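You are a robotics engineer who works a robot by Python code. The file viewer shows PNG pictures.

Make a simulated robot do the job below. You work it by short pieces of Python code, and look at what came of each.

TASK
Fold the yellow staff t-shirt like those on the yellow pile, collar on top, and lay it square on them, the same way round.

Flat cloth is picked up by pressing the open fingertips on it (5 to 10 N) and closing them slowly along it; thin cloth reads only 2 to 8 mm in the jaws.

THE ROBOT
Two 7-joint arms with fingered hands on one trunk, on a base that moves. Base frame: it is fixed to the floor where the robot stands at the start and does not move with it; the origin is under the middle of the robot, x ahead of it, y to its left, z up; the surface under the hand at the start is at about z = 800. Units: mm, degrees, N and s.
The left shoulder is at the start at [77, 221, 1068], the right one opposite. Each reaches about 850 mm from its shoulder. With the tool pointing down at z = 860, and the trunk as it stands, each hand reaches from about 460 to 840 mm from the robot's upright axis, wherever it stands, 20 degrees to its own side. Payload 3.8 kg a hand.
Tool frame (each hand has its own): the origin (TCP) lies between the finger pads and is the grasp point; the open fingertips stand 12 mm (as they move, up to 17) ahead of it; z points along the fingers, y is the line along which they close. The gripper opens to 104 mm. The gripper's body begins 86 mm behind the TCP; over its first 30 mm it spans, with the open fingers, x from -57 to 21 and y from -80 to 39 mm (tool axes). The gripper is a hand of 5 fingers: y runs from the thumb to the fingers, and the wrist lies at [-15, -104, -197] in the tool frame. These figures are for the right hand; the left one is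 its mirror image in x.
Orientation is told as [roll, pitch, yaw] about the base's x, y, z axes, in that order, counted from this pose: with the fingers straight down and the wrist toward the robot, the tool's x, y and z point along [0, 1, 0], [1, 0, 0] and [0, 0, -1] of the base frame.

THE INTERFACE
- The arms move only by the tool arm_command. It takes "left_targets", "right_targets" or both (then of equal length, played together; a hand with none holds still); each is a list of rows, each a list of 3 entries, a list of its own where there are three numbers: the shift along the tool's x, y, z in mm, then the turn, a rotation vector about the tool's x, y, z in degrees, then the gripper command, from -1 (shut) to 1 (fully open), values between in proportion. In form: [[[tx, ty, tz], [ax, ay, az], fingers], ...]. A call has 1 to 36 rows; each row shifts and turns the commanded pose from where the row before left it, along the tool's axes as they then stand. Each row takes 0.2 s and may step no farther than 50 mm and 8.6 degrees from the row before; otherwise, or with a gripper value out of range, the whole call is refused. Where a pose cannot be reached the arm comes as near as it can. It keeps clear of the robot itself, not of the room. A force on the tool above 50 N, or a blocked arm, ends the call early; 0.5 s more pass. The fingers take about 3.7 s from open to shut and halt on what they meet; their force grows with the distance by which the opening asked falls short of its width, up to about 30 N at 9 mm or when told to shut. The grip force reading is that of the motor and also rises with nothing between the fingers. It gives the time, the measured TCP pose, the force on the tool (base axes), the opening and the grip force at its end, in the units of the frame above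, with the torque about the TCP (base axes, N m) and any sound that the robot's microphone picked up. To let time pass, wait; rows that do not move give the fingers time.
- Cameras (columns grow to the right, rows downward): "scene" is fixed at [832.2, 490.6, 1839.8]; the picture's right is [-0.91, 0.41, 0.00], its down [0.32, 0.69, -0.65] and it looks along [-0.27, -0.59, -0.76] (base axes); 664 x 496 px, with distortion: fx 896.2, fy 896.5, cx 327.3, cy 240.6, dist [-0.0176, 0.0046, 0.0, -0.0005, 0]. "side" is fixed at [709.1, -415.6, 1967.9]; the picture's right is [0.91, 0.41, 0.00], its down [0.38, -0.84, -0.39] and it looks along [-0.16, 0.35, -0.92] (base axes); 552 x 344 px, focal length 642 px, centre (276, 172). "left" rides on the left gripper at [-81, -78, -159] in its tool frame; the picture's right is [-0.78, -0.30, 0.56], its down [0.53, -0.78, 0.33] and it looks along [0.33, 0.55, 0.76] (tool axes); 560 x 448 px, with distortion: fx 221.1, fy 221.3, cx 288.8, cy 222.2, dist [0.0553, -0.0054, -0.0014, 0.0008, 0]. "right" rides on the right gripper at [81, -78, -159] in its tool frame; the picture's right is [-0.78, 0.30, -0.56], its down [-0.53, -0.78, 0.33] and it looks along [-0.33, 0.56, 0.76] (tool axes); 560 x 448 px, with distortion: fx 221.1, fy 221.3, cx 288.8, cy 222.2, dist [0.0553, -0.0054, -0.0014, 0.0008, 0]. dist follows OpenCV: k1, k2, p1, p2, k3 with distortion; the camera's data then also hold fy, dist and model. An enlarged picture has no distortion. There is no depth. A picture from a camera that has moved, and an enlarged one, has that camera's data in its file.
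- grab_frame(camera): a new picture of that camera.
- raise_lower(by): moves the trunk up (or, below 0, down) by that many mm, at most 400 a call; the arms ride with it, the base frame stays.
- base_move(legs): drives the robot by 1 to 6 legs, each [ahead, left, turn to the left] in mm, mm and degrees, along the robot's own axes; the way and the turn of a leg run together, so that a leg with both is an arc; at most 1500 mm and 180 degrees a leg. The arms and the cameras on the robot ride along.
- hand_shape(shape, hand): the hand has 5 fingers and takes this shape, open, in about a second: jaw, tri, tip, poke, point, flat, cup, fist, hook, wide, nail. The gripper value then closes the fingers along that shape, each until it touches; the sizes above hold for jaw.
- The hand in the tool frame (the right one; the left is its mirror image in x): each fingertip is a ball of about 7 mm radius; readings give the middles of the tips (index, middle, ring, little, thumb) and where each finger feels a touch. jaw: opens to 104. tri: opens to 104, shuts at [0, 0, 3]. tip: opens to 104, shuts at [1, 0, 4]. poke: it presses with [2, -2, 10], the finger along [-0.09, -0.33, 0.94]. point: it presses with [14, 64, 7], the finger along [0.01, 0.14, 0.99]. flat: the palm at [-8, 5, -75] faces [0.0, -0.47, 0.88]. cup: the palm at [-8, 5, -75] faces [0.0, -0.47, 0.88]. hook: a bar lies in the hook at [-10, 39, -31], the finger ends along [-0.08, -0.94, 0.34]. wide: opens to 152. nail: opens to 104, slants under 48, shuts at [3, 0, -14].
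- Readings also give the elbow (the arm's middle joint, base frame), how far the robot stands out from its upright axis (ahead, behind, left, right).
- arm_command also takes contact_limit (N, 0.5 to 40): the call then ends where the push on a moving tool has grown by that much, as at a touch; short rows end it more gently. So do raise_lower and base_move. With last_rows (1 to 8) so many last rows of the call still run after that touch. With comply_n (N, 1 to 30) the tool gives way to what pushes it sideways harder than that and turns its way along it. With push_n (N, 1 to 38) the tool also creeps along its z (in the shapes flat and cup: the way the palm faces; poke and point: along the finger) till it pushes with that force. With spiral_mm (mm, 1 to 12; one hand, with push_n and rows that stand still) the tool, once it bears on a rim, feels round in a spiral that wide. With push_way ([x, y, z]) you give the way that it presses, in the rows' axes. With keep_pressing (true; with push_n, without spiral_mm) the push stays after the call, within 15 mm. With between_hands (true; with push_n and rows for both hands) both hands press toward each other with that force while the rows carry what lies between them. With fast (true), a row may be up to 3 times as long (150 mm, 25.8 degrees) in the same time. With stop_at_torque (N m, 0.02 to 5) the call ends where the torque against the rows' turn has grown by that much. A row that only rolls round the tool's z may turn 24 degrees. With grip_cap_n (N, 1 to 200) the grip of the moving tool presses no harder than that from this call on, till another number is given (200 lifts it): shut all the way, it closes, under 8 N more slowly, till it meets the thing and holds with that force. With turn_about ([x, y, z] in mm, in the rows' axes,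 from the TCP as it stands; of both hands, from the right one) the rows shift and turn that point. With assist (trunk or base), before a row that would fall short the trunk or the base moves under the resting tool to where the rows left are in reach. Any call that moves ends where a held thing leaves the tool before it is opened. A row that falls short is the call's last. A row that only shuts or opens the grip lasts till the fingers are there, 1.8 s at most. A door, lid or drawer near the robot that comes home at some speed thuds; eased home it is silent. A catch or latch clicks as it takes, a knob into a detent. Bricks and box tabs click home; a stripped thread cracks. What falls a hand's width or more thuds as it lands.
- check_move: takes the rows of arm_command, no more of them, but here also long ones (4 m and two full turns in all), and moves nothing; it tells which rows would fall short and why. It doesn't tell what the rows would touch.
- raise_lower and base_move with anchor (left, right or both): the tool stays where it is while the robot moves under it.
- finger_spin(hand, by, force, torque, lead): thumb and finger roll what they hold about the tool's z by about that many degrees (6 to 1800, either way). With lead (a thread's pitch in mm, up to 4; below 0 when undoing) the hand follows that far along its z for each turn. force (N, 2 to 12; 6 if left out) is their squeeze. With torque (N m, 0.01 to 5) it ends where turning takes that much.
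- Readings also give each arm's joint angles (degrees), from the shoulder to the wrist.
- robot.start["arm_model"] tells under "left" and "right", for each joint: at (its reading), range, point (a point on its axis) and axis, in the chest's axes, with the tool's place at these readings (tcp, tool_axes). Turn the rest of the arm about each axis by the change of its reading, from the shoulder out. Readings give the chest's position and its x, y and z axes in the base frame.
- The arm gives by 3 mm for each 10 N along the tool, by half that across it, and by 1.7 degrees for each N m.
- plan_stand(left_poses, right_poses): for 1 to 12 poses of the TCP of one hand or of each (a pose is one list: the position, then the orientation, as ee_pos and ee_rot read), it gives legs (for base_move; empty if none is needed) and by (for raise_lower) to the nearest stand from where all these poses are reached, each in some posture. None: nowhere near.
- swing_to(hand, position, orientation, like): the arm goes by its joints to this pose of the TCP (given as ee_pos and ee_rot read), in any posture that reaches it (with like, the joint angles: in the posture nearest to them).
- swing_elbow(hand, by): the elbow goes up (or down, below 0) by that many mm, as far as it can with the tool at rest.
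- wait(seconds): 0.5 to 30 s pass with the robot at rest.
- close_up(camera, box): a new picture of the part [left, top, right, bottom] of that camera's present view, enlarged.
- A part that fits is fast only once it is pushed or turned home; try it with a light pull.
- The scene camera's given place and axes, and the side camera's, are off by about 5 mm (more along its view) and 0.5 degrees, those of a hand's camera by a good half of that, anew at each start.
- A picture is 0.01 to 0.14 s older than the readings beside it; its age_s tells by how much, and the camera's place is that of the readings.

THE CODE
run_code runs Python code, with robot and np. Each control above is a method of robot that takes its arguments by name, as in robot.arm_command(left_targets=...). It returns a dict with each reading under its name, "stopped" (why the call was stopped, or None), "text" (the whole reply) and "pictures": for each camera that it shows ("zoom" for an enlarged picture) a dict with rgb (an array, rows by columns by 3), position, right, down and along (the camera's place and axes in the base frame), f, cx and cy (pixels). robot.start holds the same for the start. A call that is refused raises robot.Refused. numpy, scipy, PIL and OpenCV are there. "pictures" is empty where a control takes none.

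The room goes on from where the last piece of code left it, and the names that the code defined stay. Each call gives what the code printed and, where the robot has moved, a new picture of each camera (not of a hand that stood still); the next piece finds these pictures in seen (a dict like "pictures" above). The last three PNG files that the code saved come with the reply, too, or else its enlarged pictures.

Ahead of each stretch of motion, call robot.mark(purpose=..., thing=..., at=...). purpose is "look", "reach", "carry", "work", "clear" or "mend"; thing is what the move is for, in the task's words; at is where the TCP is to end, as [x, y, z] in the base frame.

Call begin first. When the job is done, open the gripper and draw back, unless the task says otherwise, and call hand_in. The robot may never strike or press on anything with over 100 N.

Request:
begin()

```text
The code runs in /workdir/runs/start0.
clock: 0.0
left_ee_pos: [506.2, 126.5, 1023.3]
left_ee_rot: [-0.2, -0.4, 0.2]
left_ft_force: [0.0, 0.0, 0.0]
left_wrist_torque: [0.0, 0.0, 0.0]
left_width: 103.7
left_grasp_force: 0.1
left_shape: jaw
left_fingertips: [[-6.1, 57.6, 3.3], [11.4, 59.4, 3.5], [26.9, 60.0, 0.0], [43.2, 56.6, -18.1], [-0.1, -58.9, 1.8]]
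left_joint angles: [106.1, 48.7, -65.3, 119.3, 69.2, -98.2, 64.4]
left_elbow: [288.8, 422.9, 1089.0]
right_ee_pos: [493.7, -265.6, 1120.6]
right_ee_rot: [0.0, 0.2, -0.4]
right_ft_force: [0.0, 0.0, 0.0]
right_wrist_torque: [0.0, 0.0, 0.0]
right_width: 103.7
right_grasp_force: 0.0
right_shape: jaw
right_fingertips: [[6.4, 57.8, 2.5], [-10.8, 59.0, 4.4], [-27.7, 59.4, -0.1], [-43.0, 56.7, -19.2], [0.1, -59.4, 1.7]]
right_joint angles: [6.3, 123.2, 37.0, 110.0, 108.5, -71.6, 39.4]
right_elbow: [123.0, -456.1, 1238.1]
trunk travel left (down, up): [-155.0, 302.0]
robot x, y, heading: [-5.0, 3.0, 0.0]
stands out: [580.0, 320.0, 490.0, 540.0]
chest position: [38.5, 0.1, 1076.9]
chest axes: [[0.9718, 0.0, -0.2358], [0.0, 1.0, 0.0], [0.2358, 0.0, 0.9718]]
at 0 s; pictures: scene, right, left, side
```

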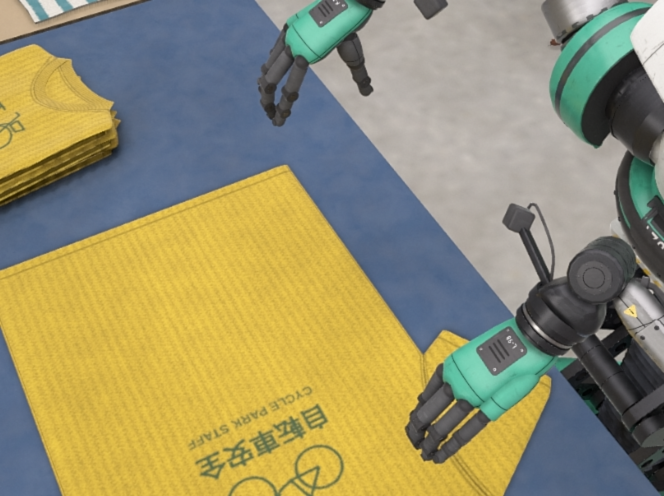

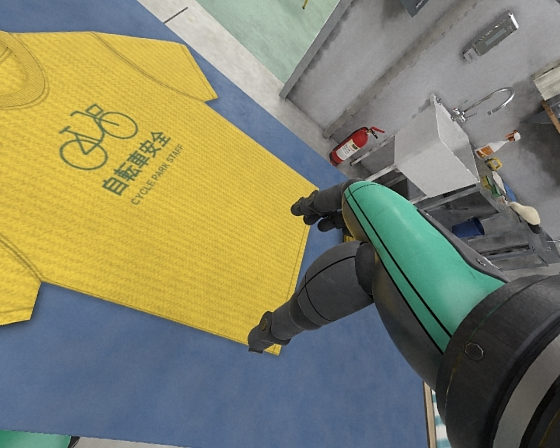

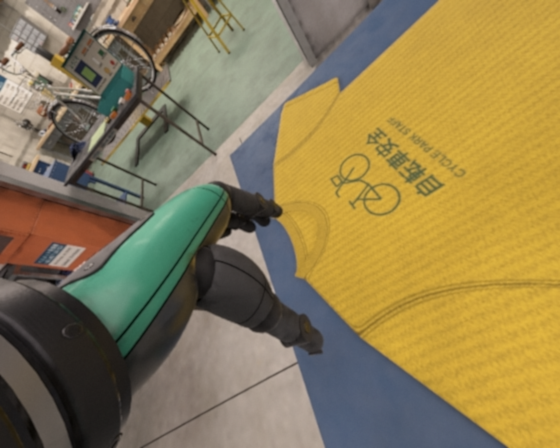

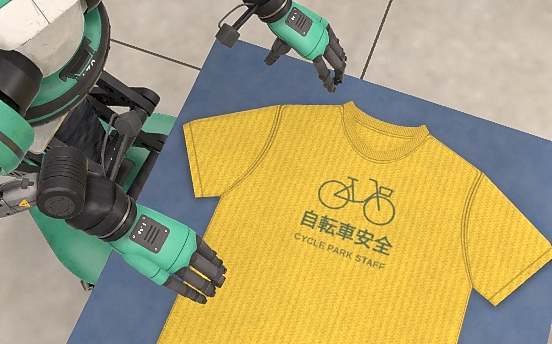

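```python
import numpy as np, cv2, json
from PIL import Image
print(robot.start.keys())
for k,p in robot.start['pictures'].items():
    print(k,{kk:(vv if kk!='rgb' else vv.shape) for kk,vv in p.items()})
print(json.dumps(robot.start['arm_model'],default=lambda o:np.array(o).tolist()))
r=robot.close_up(camera='scene',box=[0,10,200,220])
print({kk:(vv if kk!='rgb' else vv.shape) for kk,vv in r['pictures']['zoom'].items()})
```

```text
dict_keys(['stopped', 'text', 'clock', 'left_ee_pos', 'left_ee_rot', 'left_ft_force', 'left_wrist_torque', 'left_width', 'left_grasp_force', 'left_shape', 'left_fingertips', 'left_joint angles', 'left_elbow', 'right_ee_pos', 'right_ee_rot', 'right_ft_force', 'right_wrist_torque', 'right_width', 'right_grasp_force', 'right_shape', 'right_fingertips', 'right_joint angles', 'right_elbow', 'trunk travel left (down, up)', 'robot x, y, heading', 'stands out', 'chest position', 'chest axes', 'pictures', 'arm_model'])
scene {'position': array([ 832.2,  490.6, 1839.8]), 'right': array([-0.91  ,  0.4146,  0.    ]), 'down': array([ 0.3165,  0.6949, -0.6457]), 'along': array([-0.2677, -0.5876, -0.7636]), 'f': 896.2, 'cx': 327.3, 'cy': 240.6, 'fy': 896.5, 'dist': array([-0.0176,  0.0046,  0.    , -0.0005,  0.    ]), 'model': 'radial', 'age_s': 0.036, 'rgb': (496, 664, 3)}
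right {'position': array([ 416.8, -184.1, 1280.5]), 'right': array([ 0.2922, -0.7793,  0.5543]), 'down': array([-0.7823, -0.5282, -0.3301]), 'along': array([ 0.55  , -0.3372, -0.764 ]), 'f': 221.1, 'cx': 288.8, 'cy': 222.2, 'fy': 221.3, 'dist': array([ 0.0553, -0.0054, -0.0014,  0.0008,  0.    ]), 'model': 'radial', 'age_s': 0.031, 'rgb': (448, 560, 3)}
left {'position': array([ 426.5,   46.2, 1182.6]), 'right': array([-0.2899, -0.7784, -0.5569]), 'down': array([-0.7766,  0.5314, -0.3384]), 'along': array([ 0.5593,  0.3344, -0.7585]), 'f': 221.1, 'cx': 288.8, 'cy': 222.2, 'fy': 221.3, 'dist': array([ 0.0553, -0.0054, -0.0014,  0.0008,  0.    ]), 'model': 'radial', 'age_s': 0.029, 'rgb': (448, 560, 3)}
side {'position': array([ 709.1, -415.6, 1967.9]), 'right': array([0.9126, 0.4089, 0.    ]), 'down': array([ 0.3771, -0.8417, -0.3865]), 'along': array([-0.158 ,  0.3527, -0.9223]), 'f': 641.9, 'cx': 276.0, 'cy': 172.0, 'age_s': 0.034, 'rgb': (344, 552, 3)}
{"left": {"at": [106.14, 48.72, -65.29, 119.27, 69.18, -98.23, 64.39], "range": [[-66.0, 170.0], [-23.0, 147.0], [-147.0, 147.0], [2.0, 144.0], [-164.0, 164.0], [-115.0, 115.0], [-172.0, 172.0]], "point": [[39.6, 152.1, 0.2], [39.6, 221.1, 0.2], [95.2, 287.0, 16.3], [240.6, 422.9, 71.3], [281.6, 340.2, 129.3], [317.5, 141.6, 224.4], [360.2, 141.6, 189.8]], "axis": [[0.0, -1.0, 0.0], [-0.2783, 0.0, 0.9605], [-0.6336, -0.7515, -0.1836], [0.5546, -0.2758, -0.7851], [-0.1607, 0.8902, -0.4262], [-0.566, -0.4369, -0.6991], [-0.7773, 0.0001, 0.6292]], "slides": [false, false, false, false, false, false, false], "tcp": [466.6, 126.4, 58.4], "tool_axes": [[-0.0032, 1.0, -0.0041], [0.9702, 0.0041, 0.2421], [0.2421, -0.0032, -0.9702]]}, "right": {"at": [6.26, 123.23, 37.03, 110.01, 108.45, -71.65, 39.38], "range": [[-66.0, 170.0],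 [-23.0, 147.0], [-147.0, 147.0], [2.0, 144.0], [-164.0, 164.0], [-115.0, 115.0], [-172.0, 172.0]], "point": [[39.6, -152.1, 0.2], [39.6, -221.1, 0.2], [34.4, -294.4, 47.9], [44.0, -455.6, 176.7], [124.8, -412.9, 236.2], [284.1, -279.9, 317.8], [326.5, -280.1, 282.8]], "axis": [[0.0, -1.0, 0.0], [-0.994, 0.0, -0.1093], [-0.0599, -0.8365, 0.5448], [-0.6716, 0.4375, 0.5979], [0.7144, 0.5964, 0.3661], [0.3989, -0.7769, 0.4872], [0.7706, -0.0039, -0.6373]], "slides": [false, false, false, false, false, false, false], "tcp": [431.6, -265.5, 150.2], "tool_axes": [[0.007, 1.0, 0.0024], [0.9727, -0.0074, 0.2319], [0.2319, 0.0007, -0.9727]]}}
{'position': array([ 832.2,  490.6, 1839.8]), 'right': array([-0.91  ,  0.4146,  0.    ]), 'down': array([ 0.3165,  0.6949, -0.6457]), 'along': array([-0.2677, -0.5876, -0.7636]), 'f': 2119.5, 'cx': 810.1, 'cy': 546.6, 'age_s': 0.036, 'rgb': (498, 664, 3)}
at 0 s; pictures: 002_zoom.png
```

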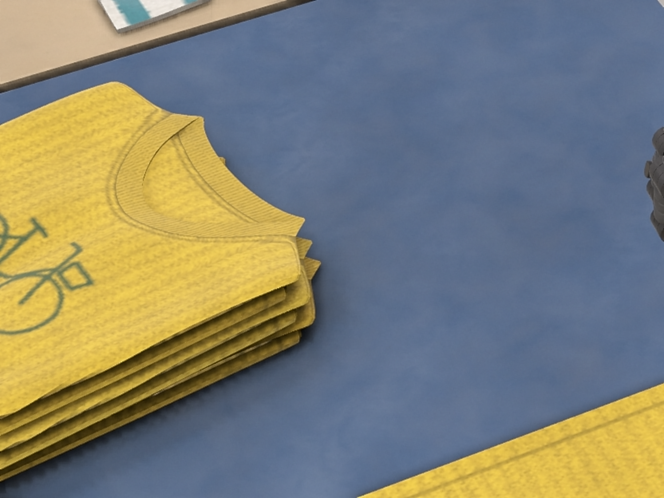

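```python
def proj(p,P):
    P=np.asarray(P,float); d=P-p['position']
    x=d@p['right']; y=d@p['down']; z=d@p['along']
    zz=np.where(z>1,z,np.nan)
    x=x/zz;y=y/zz
    if 'dist' in p and p['dist'] is not None:
        k1,k2,p1,p2,k3=p['dist']; r2=x*x+y*y
        x=np.where(r2<3.2,x,np.nan)
        k=1+k1*r2+k2*r2**2+k3*r2**3
        x,y=x*k+2*p1*x*y+p2*(r2+2*x*x), y*k+p1*(r2+2*y*y)+2*p2*x*y
    return np.stack([p['f']*x+p['cx'],p.get('fy',p['f'])*y+p['cy']],-1)
def ray(p,uv):
    K=np.array([[p['f'],0,p['cx']],[0,p.get('fy',p['f']),p['cy']],[0,0,1]])
    d=np.array(p['dist'],float) if 'dist' in p else np.zeros(5)
    n=cv2.undistortPointsIter(np.array([[uv]],float),K,d,None,None,(3,100,1e-9))[0,0]
    v=n[0]*p['right']+n[1]*p['down']+p['along']
    return v/np.linalg.norm(v)
def hit(p,uv,z=800):
    v=ray(p,uv); t=(z-p['position'][2])/v[2]
    return p['position']+t*v
def tri(obs):
    A=np.zeros((3,3));b=np.zeros(3)
    for p,uv in obs:
        v=ray(p,uv);M=np.eye(3)-np.outer(v,v);A+=M;b+=M@p['position']
    X=np.linalg.solve(A,b)
    return X,[np.round(proj(p,X)-uv,1) for p,uv in obs]
def ortho(p,z=800,xr=(250,1250),yr=(-900,500),s=0.7,grid=100):
    # up = +x, left = +y
    H=int((xr[1]-xr[0])*s);W=int((yr[1]-yr[0])*s)
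    X=xr[1]-(np.arange(H)+.5)/s;Y=yr[1]-(np.arange(W)+.5)/s
    XX,YY=np.meshgrid(X,Y,indexing='ij')
    uv=proj(p,np.stack([XX,YY,np.full_like(XX,z)],-1))
    uv=np.nan_to_num(uv,nan=-10).astype(np.float32)
    im=cv2.remap(np.ascontiguousarray(p['rgb']),uv[...,0],uv[...,1],cv2.INTER_CUBIC)
    if grid:
        ov=im.copy()
        for x in np.arange(np.ceil(xr[0]/grid)*grid,xr[1],grid):
            r=int((xr[1]-x)*s);cv2.line(ov,(0,r),(W,r),(255,255,255),1)
        for y in np.arange(np.ceil(yr[0]/grid)*grid,yr[1],grid):
            c=int((yr[1]-y)*s);cv2.line(ov,(c,0),(c,H),(255,255,255),1)
        im=cv2.addWeighted(im,.7,ov,.3,0)
        for x in np.arange(np.ceil(xr[0]/grid)*grid,xr[1],grid):
            r=int((xr[1]-x)*s);cv2.putText(im,str(int(x)),(2,r-2),0,.4,(255,80,80),1)
        for y in np.arange(np.ceil(yr[0]/grid)*grid,yr[1],grid):
            c=int((yr[1]-y)*s);cv2.putText(im,str(int(y)),(c+2,12),0,.4,(255,80,80),1)
    return im
def save(im,n): Image.fromarray(im).save(n)
S0=robot.start['pictures']
for k in ['scene','side','right']: save(ortho(S0[k]),f'o_{k}.png')
```

```text
at 0 s; pictures: o_scene.png, o_side.png, o_right.png
```

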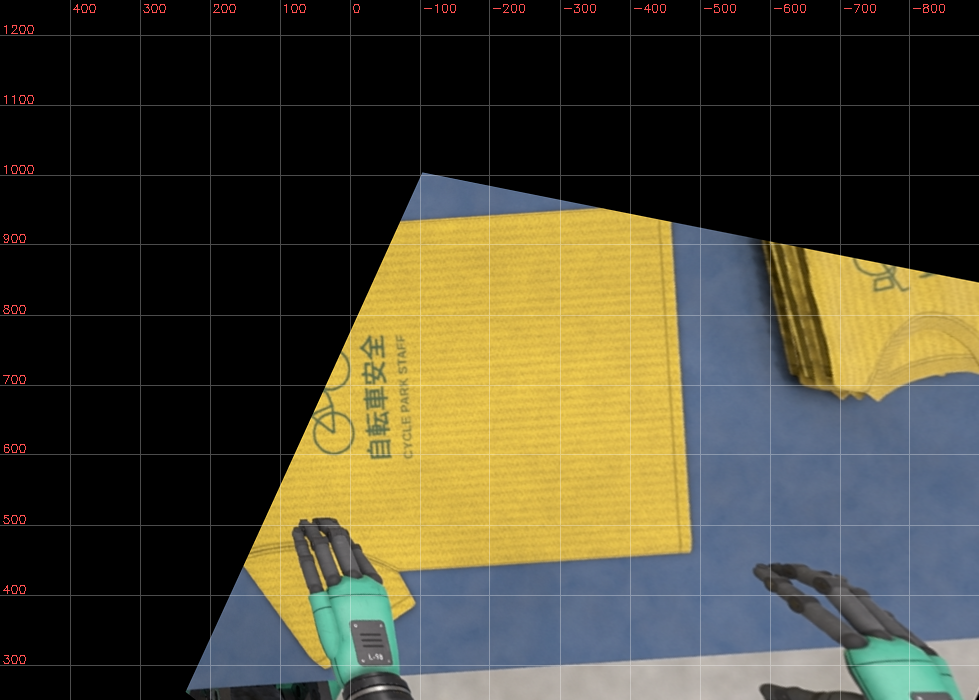

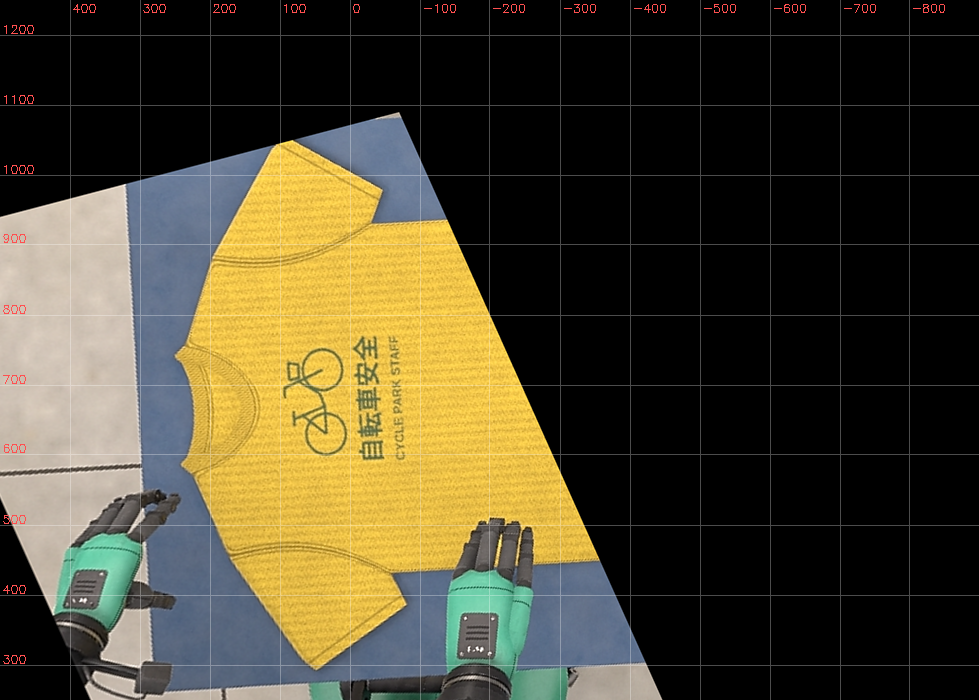

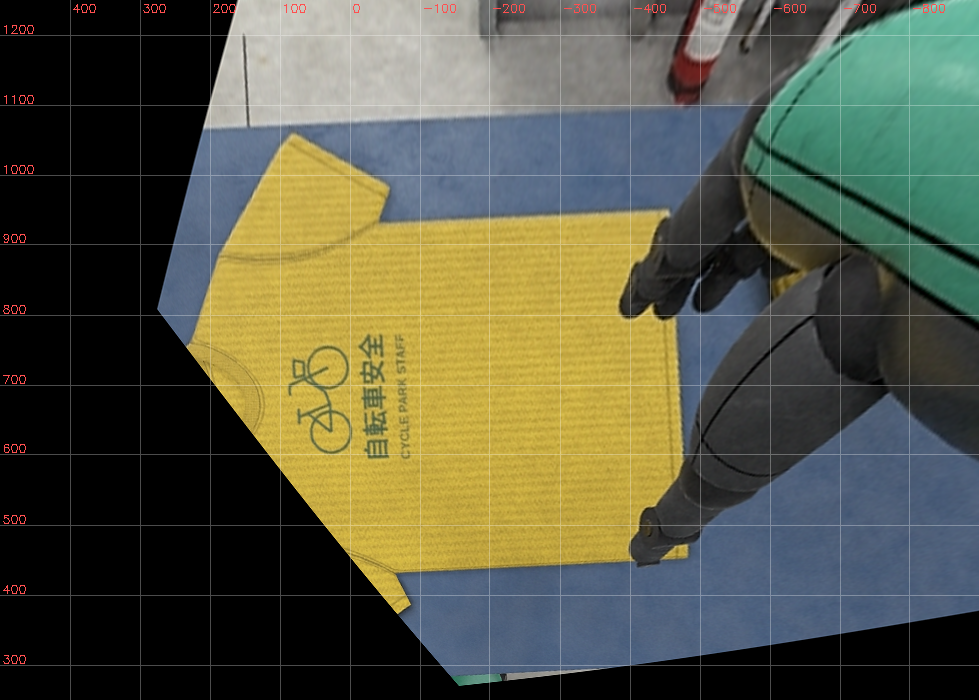

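```python
Z={}
Z['collar']=robot.close_up(camera='side',box=[320,85,460,175])['pictures']['zoom']
Z['pile']=robot.close_up(camera='scene',box=[20,80,140,190])['pictures']['zoom']
Z['base']=robot.close_up(camera='side',box=[0,20,280,344])['pictures']['zoom']
for k in Z: save(Z[k]['rgb'],f'z_{k}.png')
```

```text
at 0 s; pictures: z_collar.png, z_pile.png, z_base.png
```

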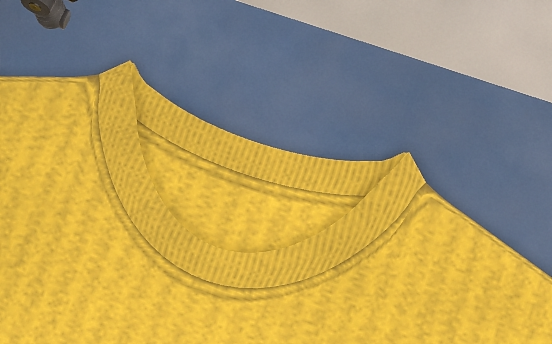

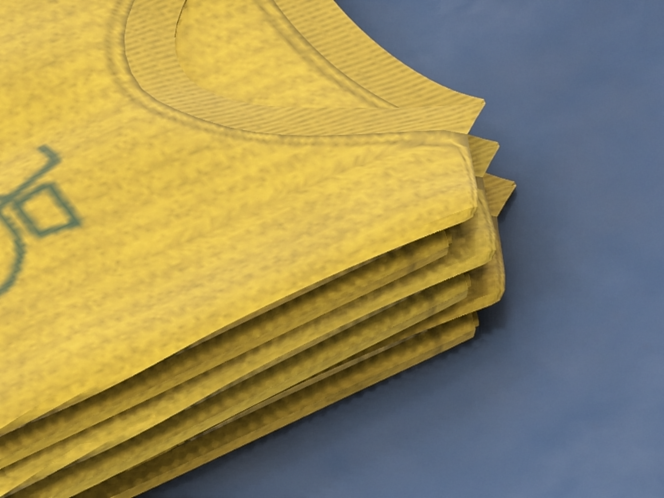

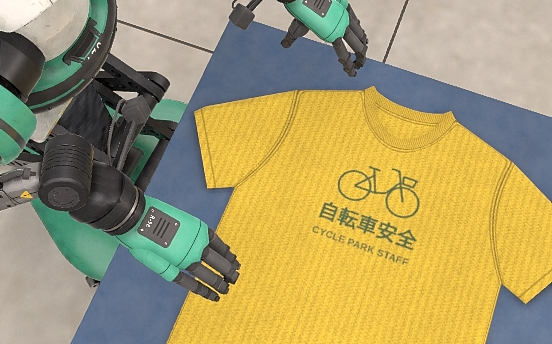

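```python
zp=Z['pile']
# collar tips of the three shirts and corners
for z in [800,820,840,850,860,870]:
    print(z,[np.round(hit(zp,uv,z)[:2]).tolist() for uv in [(485,99),(499,143),(516,181),(474,215),(474,336)]])
Z['pile2']=robot.close_up(camera='scene',box=[0,35,130,135])['pictures']['zoom']
save(Z['pile2']['rgb'],'z_pile2.png')
save(ortho(Z['pile2'],z=850,xr=(620,1000),yr=(-950,-520),s=2,grid=50),'o_pile.png')
save(ortho(S0['side'],z=802,xr=(250,1100),yr=(-350,330),s=1.2,grid=50),'o_side.png')
```

```text
800 [[676.0, -754.0], [678.0, -727.0], [678.0, -704.0], [698.0, -692.0], [715.0, -628.0]]
820 [[679.0, -730.0], [681.0, -704.0], [681.0, -681.0], [700.0, -669.0], [718.0, -607.0]]
840 [[682.0, -706.0], [684.0, -680.0], [684.0, -658.0], [703.0, -646.0], [720.0, -585.0]]
850 [[683.0, -694.0], [685.0, -669.0], [685.0, -646.0], [704.0, -635.0], [721.0, -575.0]]
860 [[685.0, -682.0], [687.0, -657.0], [687.0, -635.0], [705.0, -623.0], [722.0, -564.0]]
870 [[686.0, -670.0], [688.0, -645.0], [688.0, -623.0], [707.0, -612.0], [723.0, -553.0]]
at 0 s; pictures: z_pile2.png, o_pile.png, o_side.png
```

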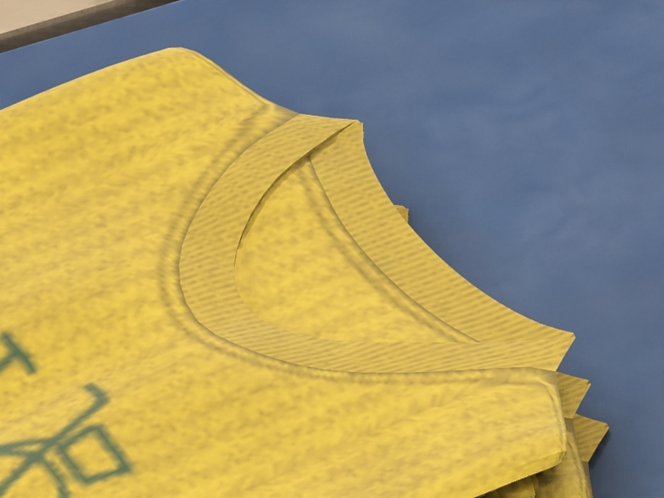

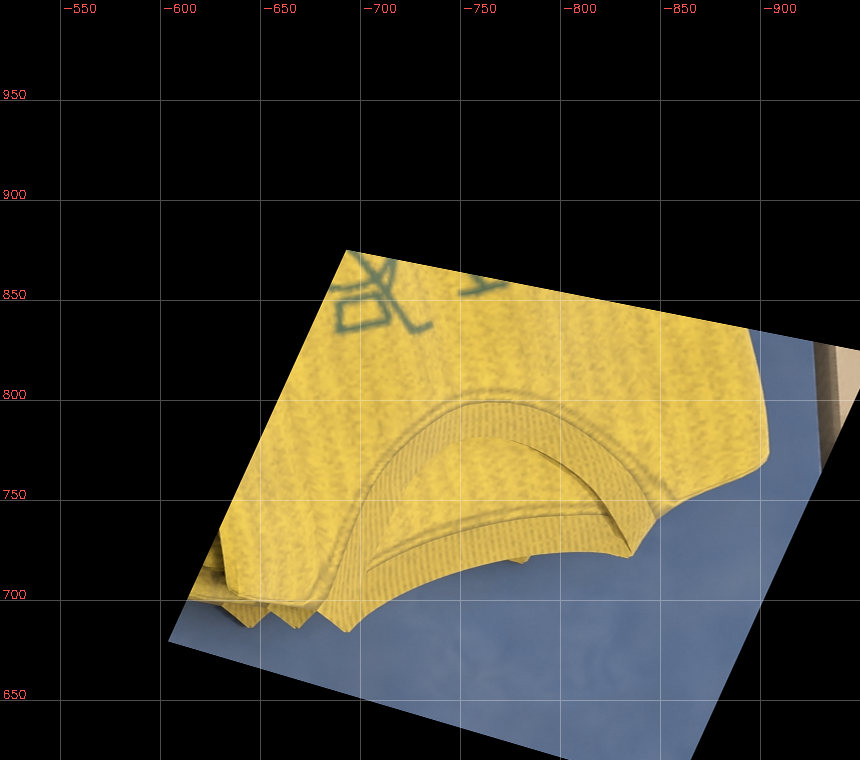

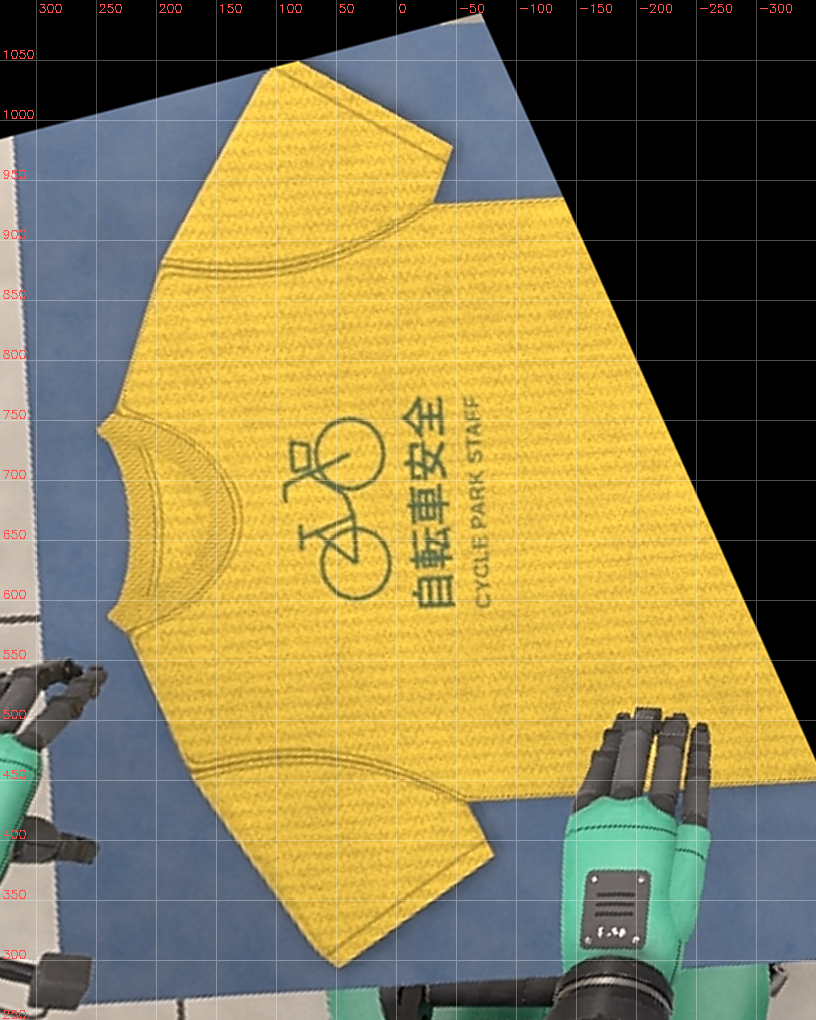

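```python
Z['b1']=robot.close_up(camera='scene',box=[450,250,664,496])['pictures']['zoom']
Z['b2']=robot.close_up(camera='side',box=[20,50,220,200])['pictures']['zoom']
save(Z['b1']['rgb'],'z_b1.png');save(Z['b2']['rgb'],'z_b2.png')
for z in [200,300,400,500,600,700]:
    print(z,[np.round(hit(S0['side'],uv,z)[:2]).tolist() for uv in [(185,100),(170,125),(100,288),(160,150)]])
def ps(l,r):
    try:
        o=robot.plan_stand(left_poses=l,right_poses=r); return o['text']
    except Exception as e: return repr(e)
print(ps([[795,200,810,0,0,0]],[[830,-450,810,0,0,0]]))
print(ps([[535,190,810,0,0,0]],[[560,-460,810,0,0,0]]))
for p in [0,-30,-50,-70]:
    print(p,ps([[1035,-580,880,0,p,13]],[[1090,-810,880,0,p,13]]))
```

```text
200 [[46.0, 367.0], [44.0, 270.0], [103.0, -258.0], [56.0, 183.0]]
300 [[84.0, 323.0], [82.0, 231.0], [137.0, -267.0], [93.0, 149.0]]
400 [[121.0, 279.0], [119.0, 193.0], [172.0, -276.0], [130.0, 115.0]]
500 [[159.0, 234.0], [157.0, 154.0], [206.0, -285.0], [167.0, 81.0]]
600 [[196.0, 190.0], [195.0, 115.0], [240.0, -294.0], [204.0, 47.0]]
700 [[234.0, 146.0], [232.0, 76.0], [275.0, -303.0], [241.0, 13.0]]
legs: [[150.0, -150.0, 0.0]]
by: 0.0
legs: []
by: 0.0
0 legs: [[1200.0, -600.0, 0.0], [0.0, 0.0, 15.0]]
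by: -100.0
-30 legs: None
by: None
-50 legs: None
by: None
-70 legs: None
by: None
at 0 s; pictures: scene, side, z_b1.png, z_b2.png
```

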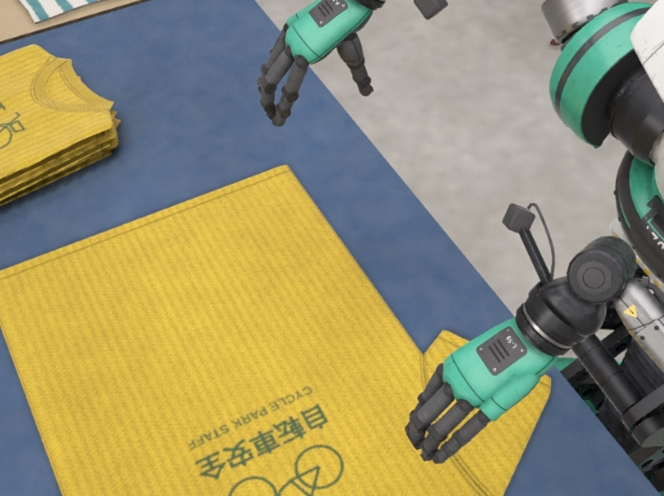

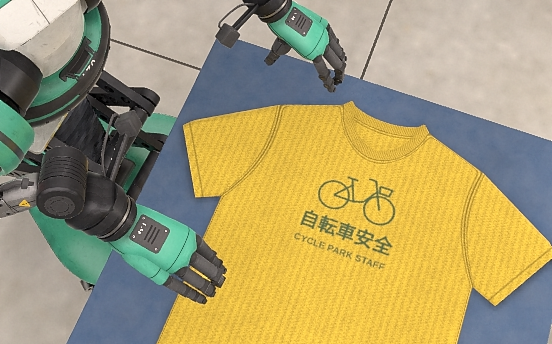

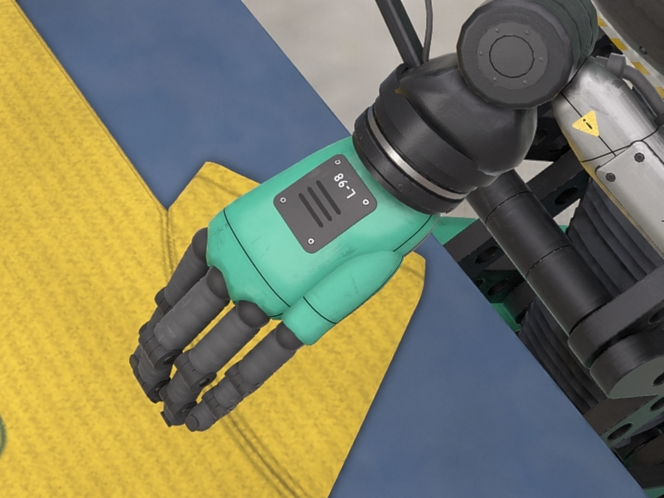

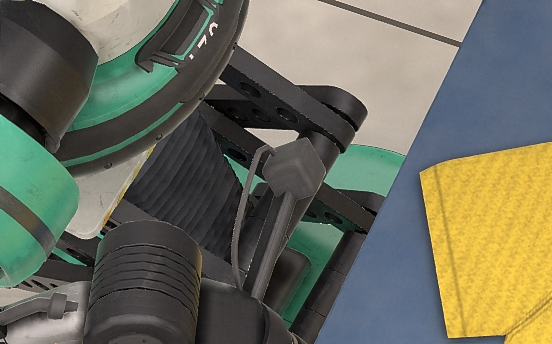

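```python
print(tri([(Z['b1'],(625,372)),(Z['b2'],(350,105))]))
for z in [500,600,700,750,800]:
    print(z,np.round(hit(Z['b1'],(625,372),z)),np.round(hit(Z['b2'],(350,105),z)),np.round(hit(Z['b2'],(375,205),z)))
# table edge
print('edge',[np.round(hit(S0['scene'],uv,800)) for uv in [(256,0),(400,180),(550,366),(655,495)]],[np.round(hit(S0['side'],uv,800)) for uv in [(215,38),(68,343),(551,138)]])
from scipy.spatial.transform import Rotation as Rot
from scipy.optimize import least_squares
AM=robot.start['arm_model']
R0=np.array([[0,1,0],[1,0,0],[0,0,-1]],float).T
def Rm(rpy): return Rot.from_euler('xyz',rpy,degrees=True).as_matrix()@R0
def rpy_of(R): return Rot.from_matrix(R@R0.T).as_euler('xyz',degrees=True)
def rod(a,t):
    K=np.array([[0,-a[2],a[1]],[a[2],0,-a[0]],[-a[1],a[0],0]]);return np.eye(3)+np.sin(t)*K+(1-np.cos(t))*K@K
def fk(h,q,full=False):
    m=AM[h];R=np.eye(3);t=np.zeros(3);pts=[];axs=[]
    for i in range(7):
        a=np.array(m['axis'][i],float);a/=np.linalg.norm(a);p=np.array(m['point'][i],float)
        pts.append(R@p+t);axs.append(R@a)
        Ri=rod(a,np.radians(q[i]-m['at'][i]));t=R@(p-Ri@p)+t;R=R@Ri
    P=R@np.array(m['tcp'])+t;T=R@np.array(m['tool_axes']).T
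    return (P,T,np.array(pts),np.array(axs)) if full else (P,T)
CH0=(np.array(robot.start['chest position']),np.array(robot.start['chest axes']).T)
for h in ['left','right']:
    P,T=fk(h,AM[h]['at']);print(CH0[1]@P+CH0[0],rpy_of(CH0[1]@T))
def ik(h,pos,R,q0,ch=CH0,marg=3,it=80):
    pc=ch[1].T@(np.array(pos,float)-ch[0]);Rc=ch[1].T@R
    rg=np.array(AM[h]['range']);lo=rg[:,0]+marg;hi=rg[:,1]-marg;q=np.clip(np.array(q0,float),lo,hi)
    for k in range(it):
        P,T,pts,axs=fk(h,q,True)
        e=np.r_[pc-P,200*Rot.from_matrix(Rc@T.T).as_rotvec()]
        if np.linalg.norm(e)<0.3:break
        J=np.r_[np.cross(axs,P-pts).T,200*axs.T]
        act=np.ones(7,bool)
        for _ in range(3):
            Ja=J*act;dq=Ja.T@np.linalg.solve(Ja@Ja.T+400*np.eye(6),e)
            bad=((q<=lo+1e-6)&(dq<0))|((q>=hi-1e-6)&(dq>0))
            if not bad.any():break
            act&=~bad
        dq=np.degrees(dq);dq*=min(1,15/max(1e-9,np.abs(dq).max()));q=np.clip(q+dq,lo,hi)
    P,T,pts,axs=fk(h,q,True)
    return q,np.linalg.norm(pc-P),np.degrees(np.linalg.norm(Rot.from_matrix(Rc@T.T).as_rotvec())),ch[1]@pts[3]+ch[0]
for x in [780,800,820,850,900,1000]:
    print(x,ps([[x,330,810,0,0,0]],[[x,-330,810,0,0,0]]).replace('\n',' '), '|', ps([[x,150,880,0,0,0]],[[x,-150,880,0,0,0]]).replace('\n',' '))
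```

```text
(array([162.27109551, 126.45474464, 696.19562584]), [array([ 2.5, -1. ]), array([1.5, 1.3])])
500 [ 50.  64. 500.] [ 76. 211. 500.] [161. 111. 500.]
600 [108.  96. 600.] [119. 168. 600.] [198.  75. 600.]
700 [167. 128. 700.] [162. 126. 700.] [236.  39. 700.]
750 [196. 144. 750.] [184. 104. 750.] [254.  21. 750.]
800 [225. 159. 800.] [205.  83. 800.] [273.   3. 800.]
edge [array([ 338., -932.,  800.]), array([ 308., -377.,  800.]), array([284.,  19., 800.]), array([271., 230., 800.])] [array([260., 264., 800.]), array([ 307., -420.,  800.]), array([985., 326., 800.])]
[ 505.7126   126.5     1023.62884] [-0.18496877 -0.37204377  0.23484803]
[ 493.34604 -265.4     1121.09308] [ 0.03873475  0.22946273 -0.42301116]
780 legs: [[150.0, -75.0, 0.0]] by: 0.0 | legs: [[150.0, -75.0, 0.0]] by: 0.0
800 legs: [[150.0, -75.0, 0.0]] by: 0.0 | legs: [[150.0, -75.0, 0.0]] by: 0.0
820 legs: [[150.0, -75.0, 0.0]] by: 0.0 | legs: [[150.0, -75.0, 0.0]] by: 0.0
850 legs: [[150.0, -75.0, 0.0]] by: 0.0 | legs: [[150.0, -75.0, 0.0]] by: 0.0
900 legs: [[1200.0, 0.0, 0.0]] by: -100.0 | legs: [[150.0, -75.0, 0.0]] by: 0.0
1000 legs: [[1200.0, 0.0, 0.0]] by: -100.0 | legs: [[1200.0, 0.0, 0.0]] by: -100.0
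at 0 s; pictures: scene, side
```

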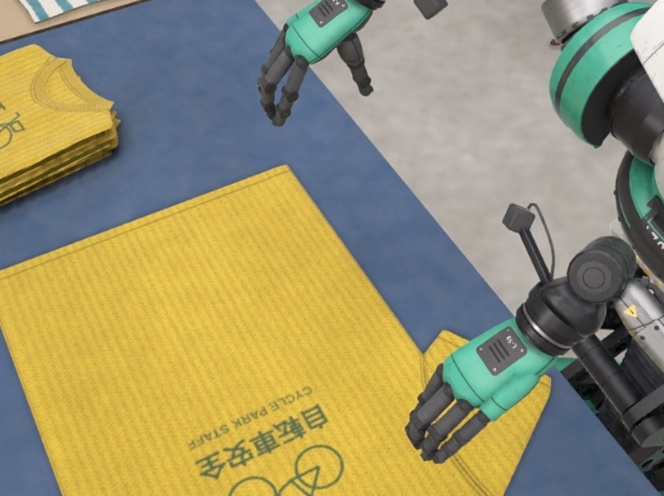

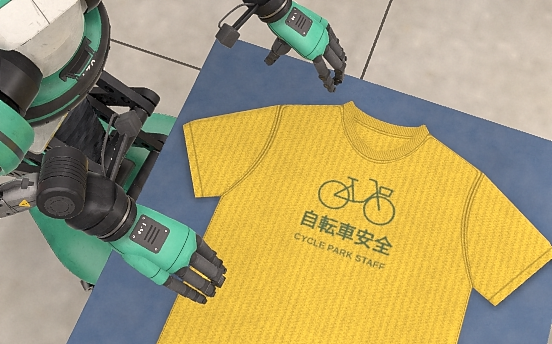

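```python
ST=robot.start
def pose(h,st=None):
    st=st or ST
    return np.array(st[h+'_ee_pos'],float),Rm(st[h+'_ee_rot'])
def rows_from(p0,R0_,wps):
    # wps: list of (pos,R,grip)
    rows=[];p=np.array(p0,float);R=R0_
    for P,Rn,g in wps:
        P=np.array(P,float)
        rows.append([(R.T@(P-p)).tolist(),np.degrees(Rot.from_matrix(R.T@Rn).as_rotvec()).tolist(),float(g)])
        p=P;R=Rn
    return rows
p0,Rr=pose('right')
for pit in [0,-45]:
  for x in ([780,800,830,860,900] if pit==0 else [880,900,930,960,1000]):
    o=robot.check_move(right_targets=rows_from(p0,Rr,[([x,-221,810 if pit==0 else 875],Rm([0,pit,0]),1)]))
    print(pit,x,o['text'].replace('\n',' | '))
```

```text
0 780 right hand would fall short: row 1 (row 1: joint 1, 2 at its end (1 is at the shoulder); short by 55.0 mm and 0.0 degrees; another posture of the arm reaches the last pose; with assist the robot looks for a place from which the rows are in reach) | right fingertips at the last pose, as now bent (base frame): [[838.0, -215.0, 807.0], [839.0, -232.0, 806.0], [839.0, -249.0, 810.0], [837.0, -264.0, 829.0], [721.0, -221.0, 808.0]]
0 800 right hand would fall short: row 1 (row 1: joint 1, 2 at its end (1 is at the shoulder); short by 77.0 mm and 0.0 degrees; another posture of the arm reaches the last pose; with assist the robot looks for a place from which the rows are in reach) | right fingertips at the last pose, as now bent (base frame): [[858.0, -215.0, 807.0], [859.0, -232.0, 806.0], [859.0, -249.0, 810.0], [857.0, -264.0, 829.0], [741.0, -221.0, 808.0]]
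0 830 right hand would fall short: row 1 (row 1: joint 1, 2 at its end (1 is at the shoulder); short by 111.0 mm and 0.0 degrees; the last pose is in reach with the trunk moved by -100.0 mm; with assist the robot looks for a place from which the rows are in reach) | right fingertips at the last pose, as now bent (base frame): [[888.0, -215.0, 807.0], [889.0, -232.0, 806.0], [889.0, -249.0, 810.0], [887.0, -264.0, 829.0], [771.0, -221.0, 808.0]]
0 860 right hand would fall short: row 1 (row 1: joint 1, 2 at its end (1 is at the shoulder); short by 144.0 mm and 0.0 degrees; the last pose is in reach with the trunk moved by -150.0 mm; with assist the robot looks for a place from which the rows are in reach) | right fingertips at the last pose, as now bent (base frame): [[918.0, -215.0, 807.0], [919.0, -232.0, 806.0], [919.0, -249.0, 810.0], [917.0, -264.0, 829.0], [801.0, -221.0, 808.0]]
0 900 right hand would fall short: row 1 (row 1: joint 1, 2 at its end (1 is at the shoulder); short by 188.0 mm and 0.0 degrees; no clear posture reaches the last pose from here; it does with the base 100.0 mm ahead and 0.0 to the left and the trunk moved by -150.0; with assist the robot looks for a place from which the rows are in reach) | right fingertips at the last pose, as now bent (base frame): [[958.0, -215.0, 807.0], [959.0, -232.0, 806.0], [959.0, -249.0, 810.0], [957.0, -264.0, 829.0], [841.0, -221.0, 808.0]]
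-45 880 right hand would fall short: row 1 (row 1: joint 1, 2 at its end (1 is at the shoulder); short by 60.0 mm and 6.0 degrees; another posture of the arm reaches the last pose; with assist the robot looks for a place from which the rows are in reach) | right fingertips at the last pose, as now bent (base frame): [[923.0, -215.0, 914.0], [924.0, -232.0, 914.0], [921.0, -249.0, 917.0], [906.0, -264.0, 929.0], [839.0, -221.0, 832.0]]
-45 900 right hand would fall short: row 1 (row 1: joint 1, 2 at its end (1 is at the shoulder); short by 79.0 mm and 8.0 degrees; another posture of the arm reaches the last pose; with assist the robot looks for a place from which the rows are in reach) | right fingertips at the last pose, as now bent (base frame): [[943.0, -215.0, 914.0], [944.0, -232.0, 914.0], [941.0, -249.0, 917.0], [926.0, -264.0, 929.0], [859.0, -221.0, 832.0]]
-45 930 right hand would fall short: row 1 (row 1: joint 1, 2 at its end (1 is at the shoulder); short by 110.0 mm and 10.0 degrees; the last pose is in reach with the trunk moved by -150.0 mm; with assist the robot looks for a place from which the rows are in reach) | right fingertips at the last pose, as now bent (base frame): [[973.0, -215.0, 914.0], [974.0, -232.0, 914.0], [971.0, -249.0, 917.0], [956.0, -264.0, 929.0], [889.0, -221.0, 832.0]]
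-45 960 right hand would fall short: row 1 (row 1: joint 1, 2 at its end (1 is at the shoulder); short by 141.0 mm and 12.0 degrees; the last pose is in reach with the trunk moved by -100.0 mm; with assist the robot looks for a place from which the rows are in reach) | right fingertips at the last pose, as now bent (base frame): [[1003.0, -215.0, 914.0], [1004.0, -232.0, 914.0], [1001.0, -249.0, 917.0], [986.0, -264.0, 929.0], [919.0, -221.0, 832.0]]
-45 1000 right hand would fall short: row 1 (row 1: joint 1, 2 at its end (1 is at the shoulder); short by 185.0 mm and 14.0 degrees; no clear posture reaches the last pose from here; it does with the base 100.0 mm ahead and 0.0 to the left and the trunk moved by -150.0; with assist the robot looks for a place from which the rows are in reach) | right fingertips at the last pose, as now bent (base frame): [[1043.0, -215.0, 914.0], [1044.0, -232.0, 914.0], [1041.0, -249.0, 917.0], [1026.0, -264.0, 929.0], [959.0, -221.0, 832.0]]
at 0 s; pictures: scene, side
```

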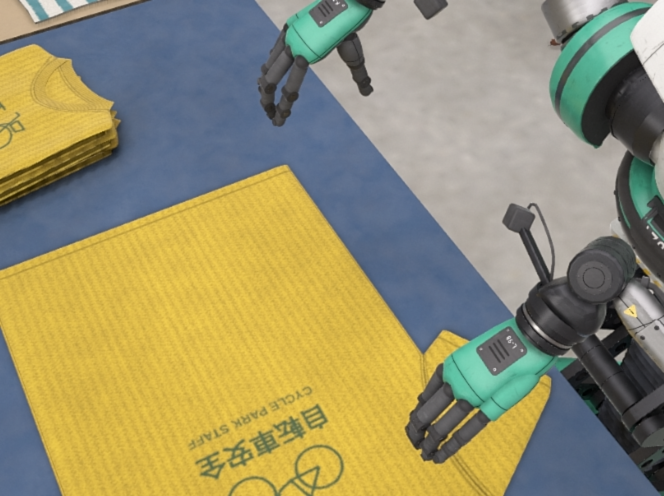

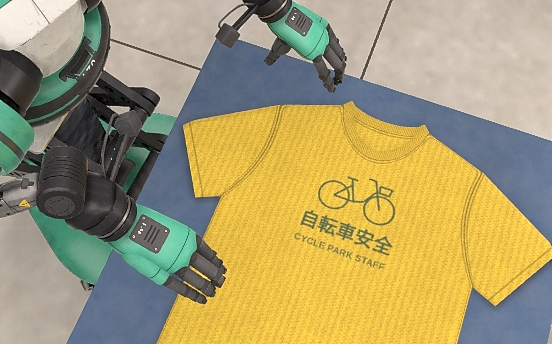

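```python
def mask(rgb):
    a=rgb.astype(float);return (a[...,0]-a[...,2])
def edge_pts(p,A,B,z=802,n=25,half=18):
    # yellow/blue edge crossing along normals of segment A-B; yellow on the left of A->B
    A=np.array(A,float);B=np.array(B,float);d=(B-A)/np.linalg.norm(B-A);nr=np.array([d[1],-d[0]])
    m=mask(p['rgb']).astype(np.float32);out=[]
    for t in np.linspace(0,1,n):
        s=np.arange(-half,half,.25);P=A+(B-A)*t+s[:,None]*nr
        uv=proj(p,np.c_[P,np.full(len(s),z)]).astype(np.float32)
        if np.isnan(uv).any() or uv.min()<0 or uv[:,0].max()>m.shape[1]-1 or uv[:,1].max()>m.shape[0]-1: continue
        v=cv2.remap(m,uv[None,:,0],uv[None,:,1],cv2.INTER_LINEAR)[0]
        a,b=v[:12].mean(),v[-12:].mean()
        if abs(a-b)<90: continue
        i=np.argmax((v-(a+b)/2)*np.sign(a-b)<0);out.append(P[i])
    return np.array(out)
for k in ['scene','side','right','left']:
    for nm,A,B in [('near',(436,-100),(458,-460)),('far',(932,-60),(951,-430)),('hem',(480,-483),(930,-457))]:
        e=edge_pts(S0[k],A,B)
        if len(e)>3:
            if nm=='hem': c=np.polyfit(e[:,0],e[:,1],1);print(k,nm,len(e),'y at x=560,830',np.polyval(c,[560,830]).round(1),np.degrees(np.arctan(c[0])).round(1))
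            else: c=np.polyfit(e[:,1],e[:,0],1);print(k,nm,len(e),'x at y=-100,-450',np.polyval(c,[-100,-450]).round(1),np.degrees(np.arctan(-c[0])).round(1))
print('tri near hem corner',tri([(S0['scene'],(287,165)),(S0['right'],(279,355))]))
print('tri near cuff',tri([(S0['scene'],(443,330)),(S0['side'],(195,197))]))
print('tri sleeve tip',tri([(S0['scene'],(551,377)),(S0['side'],(183,125))]))
print(fk('right',AM['left']['at'])[0],fk('left',AM['left']['at'])[0])
def chest_at(x,y,hd,ch=CH0,base0=(-5,3,0)):
    Rz=Rot.from_euler('z',hd-base0[2],degrees=True).as_matrix()
    return (Rz@(ch[0]-np.array([base0[0],base0[1],0]))+np.array([x,y,0]),Rz@ch[1])
qL=np.array(AM['left']['at'])
ch=chest_at(75,-130,3)
for nm,L,R_,pit in [('pre',(805,180,880),(840,-435,880),0),('far',(805,180,810),(840,-435,810),0),('top',(510,165,1040),(545,-450,1040),-15),('over',(825,180,835),(860,-435,835),0),('near',(530,165,810),(565,-450,810),0),('top2',(800,180,1040),(835,-435,1040),-20),('lay2',(560,165,825),(595,-450,825),-35)]:
    for h,P in [('left',L),('right',R_)]:
        q,e,a,el=ik(h,P,Rm([0,pit,3]),qL,ch);print(nm,h,q.round(),round(e,1),round(a,1),el.round())
```

```text
scene near 25 x at y=-100,-450 [436.5 459.2] 3.7
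scene far 14 x at y=-100,-450 [935.5 958.6] 3.8
scene hem 24 y at x=560,830 [-481.1 -463.8] 3.7
side near 11 x at y=-100,-450 [436.6 453.9] 2.8
side far 5 x at y=-100,-450 [933.3 954.1] 3.4
right near 21 x at y=-100,-450 [433.1 450.2] 2.8
right far 25 x at y=-100,-450 [930.7 947.5] 2.7
right hem 12 y at x=560,830 [-474.5 -464.3] 2.2
left far 14 x at y=-100,-450 [945.4 964.9] 3.2
tri near hem corner (array([ 455.43328577, -494.24894292,  787.28113412]), [array([0.7, 0.7]), array([ 0.7, -0.2])])
tri near cuff (array([392.21110803, -85.47155089, 813.33538012]), [array([ 1. , -0.4]), array([0.6, 0.5])])
tri sleeve tip (array([300.40076994,  41.65742877, 816.01336724]), [array([ 0.5, -0.2]), array([0.3, 0.3])])
[ 466.63889675 -126.26218612   58.38132949] [466.6 126.4  58.4]
pre left [ 95.  38. -72.  62.  64. -63.  24.] 0.0 0.0 [ 381.  264. 1039.]
pre right [ 95.  41. -70.  55.  68. -61.  13.] 0.2 0.1 [ 413. -509. 1041.]
far left [ 89.  38. -74.  60.  62. -56.  25.] 0.1 0.0 [ 379.  262. 1014.]
far right [ 89.  41. -72.  53.  68. -53.  14.] 0.0 0.0 [ 411. -506. 1016.]
top left [100.  94. -55. 141.  76. -75.  50.] 0.4 0.1 [ 137.  385. 1084.]
top right [100. 105. -57. 136.  82. -66.  37.] 0.1 0.0 [ 135. -640. 1087.]
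over left [ 92.  33. -73.  52.  64. -57.  20.] 0.0 0.0 [ 395.  241. 1025.]
over right [ 93.  35. -71.  43.  70. -55.   8.] 0.0 0.0 [ 428. -481. 1028.]
near left [ 79.  87. -77. 134.  49. -60.  59.] 0.2 0.0 [ 175.  384. 1054.]
near right [ 78.  95. -77. 129.  58. -50.  46.] 0.2 0.0 [ 188. -642. 1073.]
top2 left [101.  48. -66.  81.  55. -62.  33.] 0.2 0.1 [ 349.  303. 1071.]
top2 right [101.  53. -64.  75.  62. -58.  23.] 0.1 0.0 [ 379. -555. 1070.]
lay2 left [ 69.  92. -88. 140. -19. -50. 103.] 0.0 0.0 [ 149.  386. 1056.]
lay2 right [ 80. 101. -98. 134. -24. -35. 108.] 0.1 0.0 [ 156. -643. 1076.]
at 0 s; pictures: none, as the robot has not moved
```

```python
def margin(h,q):
    rg=np.array(AM[h]['range']);m=np.minimum(q-rg[:,0],rg[:,1]-q);m[3]=min(q[3]-20,144-q[3]);return m.min()
def best_ik(h,P,R,ch,seeds=None):
    best=None
    for s in seeds or [qL,[90,45,-70,70,60,-60,20],[90,80,-60,100,80,-80,0],[100,60,-60,80,120,-90,30],[70,40,-80,80,20,-60,80]]:
        q,e,a,el=ik(h,P,R,s,ch)
        sc=margin(h,q) if (e<1 and a<1) else -e-a
        if best is None or sc>best[0]: best=(sc,q,el)
    return best
for xm in [560,595,630]:
  res=[]
  for bx,by,hd in [(x,y,t) for x in (0,40,70) for y in (-190,-130,-70,0) for t in (3,-10,-22)]:
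    ch=chest_at(bx,by,hd)
    a=best_ik('left',(xm+106,-113,812),Rm([0,0,-87]),ch);b=best_ik('right',(xm-106,-125,812),Rm([0,0,-87]),ch)
    res.append((min(a[0],b[0]),bx,by,hd,a[1].round().tolist(),b[1].round().tolist(),a[2].round().tolist(),b[2].round().tolist()))
  res.sort(key=lambda r:-r[0]);print(xm)
  for r in res[:4]+[r for r in res if r[1:4]==(0,-130,3)]:print('  ',round(r[0],1),r[1:])
```

```text
560
   4.1 (70, -70, -22, [79.0, 57.0, -67.0, 95.0, 97.0, -61.0, -35.0], [110.0, -12.0, -104.0, 92.0, 88.0, -111.0, 167.0], [472.0, 251.0, 1001.0], [354.0, -330.0, 1093.0])
   4.0 (0, 0, -22, [85.0, 36.0, -68.0, 67.0, 96.0, -65.0, -43.0], [107.0, -3.0, -102.0, 86.0, 77.0, -111.0, 152.0], [439.0, 221.0, 998.0], [278.0, -304.0, 1076.0])
   3.8 (0, 0, -10, [89.0, 11.0, -66.0, 44.0, 94.0, -69.0, -52.0], [109.0, 13.0, -105.0, 99.0, 82.0, -111.0, 161.0], [404.0, 180.0, 1004.0], [322.0, -321.0, 1087.0])
   3.8 (40, 0, -22, [92.0, 44.0, -83.0, 80.0, 103.0, -56.0, -36.0], [108.0, -0.0, -103.0, 96.0, 81.0, -111.0, 159.0], [476.0, 254.0, 1026.0], [314.0, -319.0, 1085.0])
   3.0 (0, -130, 3, [92.0, 2.0, -68.0, 28.0, 100.0, -76.0, -70.0], [130.0, -4.0, -126.0, 91.0, 113.0, -92.0, 169.0], [360.0, 88.0, 1021.0], [359.0, -293.0, 1180.0])
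595
   4.0 (40, 0, -22, [85.0, 37.0, -68.0, 68.0, 96.0, -65.0, -42.0], [107.0, -3.0, -102.0, 87.0, 78.0, -111.0, 153.0], [478.0, 225.0, 998.0], [318.0, -306.0, 1078.0])
   4.0 (70, 0, -10, [88.0, 19.0, -72.0, 61.0, 95.0, -65.0, -43.0], [110.0, 14.0, -106.0, 106.0, 85.0, -111.0, 167.0], [473.0, 221.0, 998.0], [389.0, -329.0, 1094.0])
   3.9 (40, 0, -10, [90.0, 13.0, -71.0, 47.0, 97.0, -67.0, -51.0], [109.0, 13.0, -105.0, 100.0, 82.0, -111.0, 162.0], [446.0, 188.0, 1007.0], [361.0, -323.0, 1089.0])
   3.8 (40, -130, -10, [85.0, 33.0, -66.0, 63.0, 100.0, -71.0, -55.0], [109.0, -12.0, -105.0, 78.0, 89.0, -111.0, 164.0], [428.0, 162.0, 995.0], [372.0, -327.0, 1087.0])
   -20.4 (0, -130, 3, [97.0, -9.0, -77.0, 5.0, 112.0, -75.0, -82.0], [110.0, 5.0, -107.0, 84.0, 90.0, -111.0, 167.0], [357.0, 31.0, 1044.0], [386.0, -330.0, 1091.0])
630
   4.0 (70, 0, -22, [85.0, 36.0, -68.0, 67.0, 96.0, -65.0, -43.0], [107.0, -3.0, -102.0, 86.0, 77.0, -111.0, 152.0], [509.0, 221.0, 998.0], [348.0, -304.0, 1076.0])
   3.8 (70, 0, -10, [89.0, 11.0, -66.0, 44.0, 94.0, -69.0, -52.0], [109.0, 13.0, -105.0, 99.0, 82.0, -111.0, 161.0], [474.0, 180.0, 1004.0], [392.0, -321.0, 1087.0])
   3.7 (70, -130, -10, [86.0, 32.0, -67.0, 61.0, 100.0, -72.0, -56.0], [109.0, -12.0, -105.0, 77.0, 89.0, -111.0, 163.0], [460.0, 157.0, 998.0], [402.0, -326.0, 1086.0])
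   3.7 (0, 0, -22, [92.0, 18.0, -63.0, 27.0, 97.0, -72.0, -64.0], [100.0, -11.0, -97.0, 64.0, 65.0, -111.0, 137.0], [444.0, 125.0, 1022.0], [284.0, -264.0, 1048.0])
   -42.5 (0, -130, 3, [97.0, -7.0, -77.0, 8.0, 112.0, -70.0, -81.0], [108.0, 3.0, -105.0, 75.0, 85.0, -112.0, 160.0], [358.0, 41.0, 1041.0], [385.0, -321.0, 1081.0])
at 0 s; pictures: none, as the robot has not moved
```

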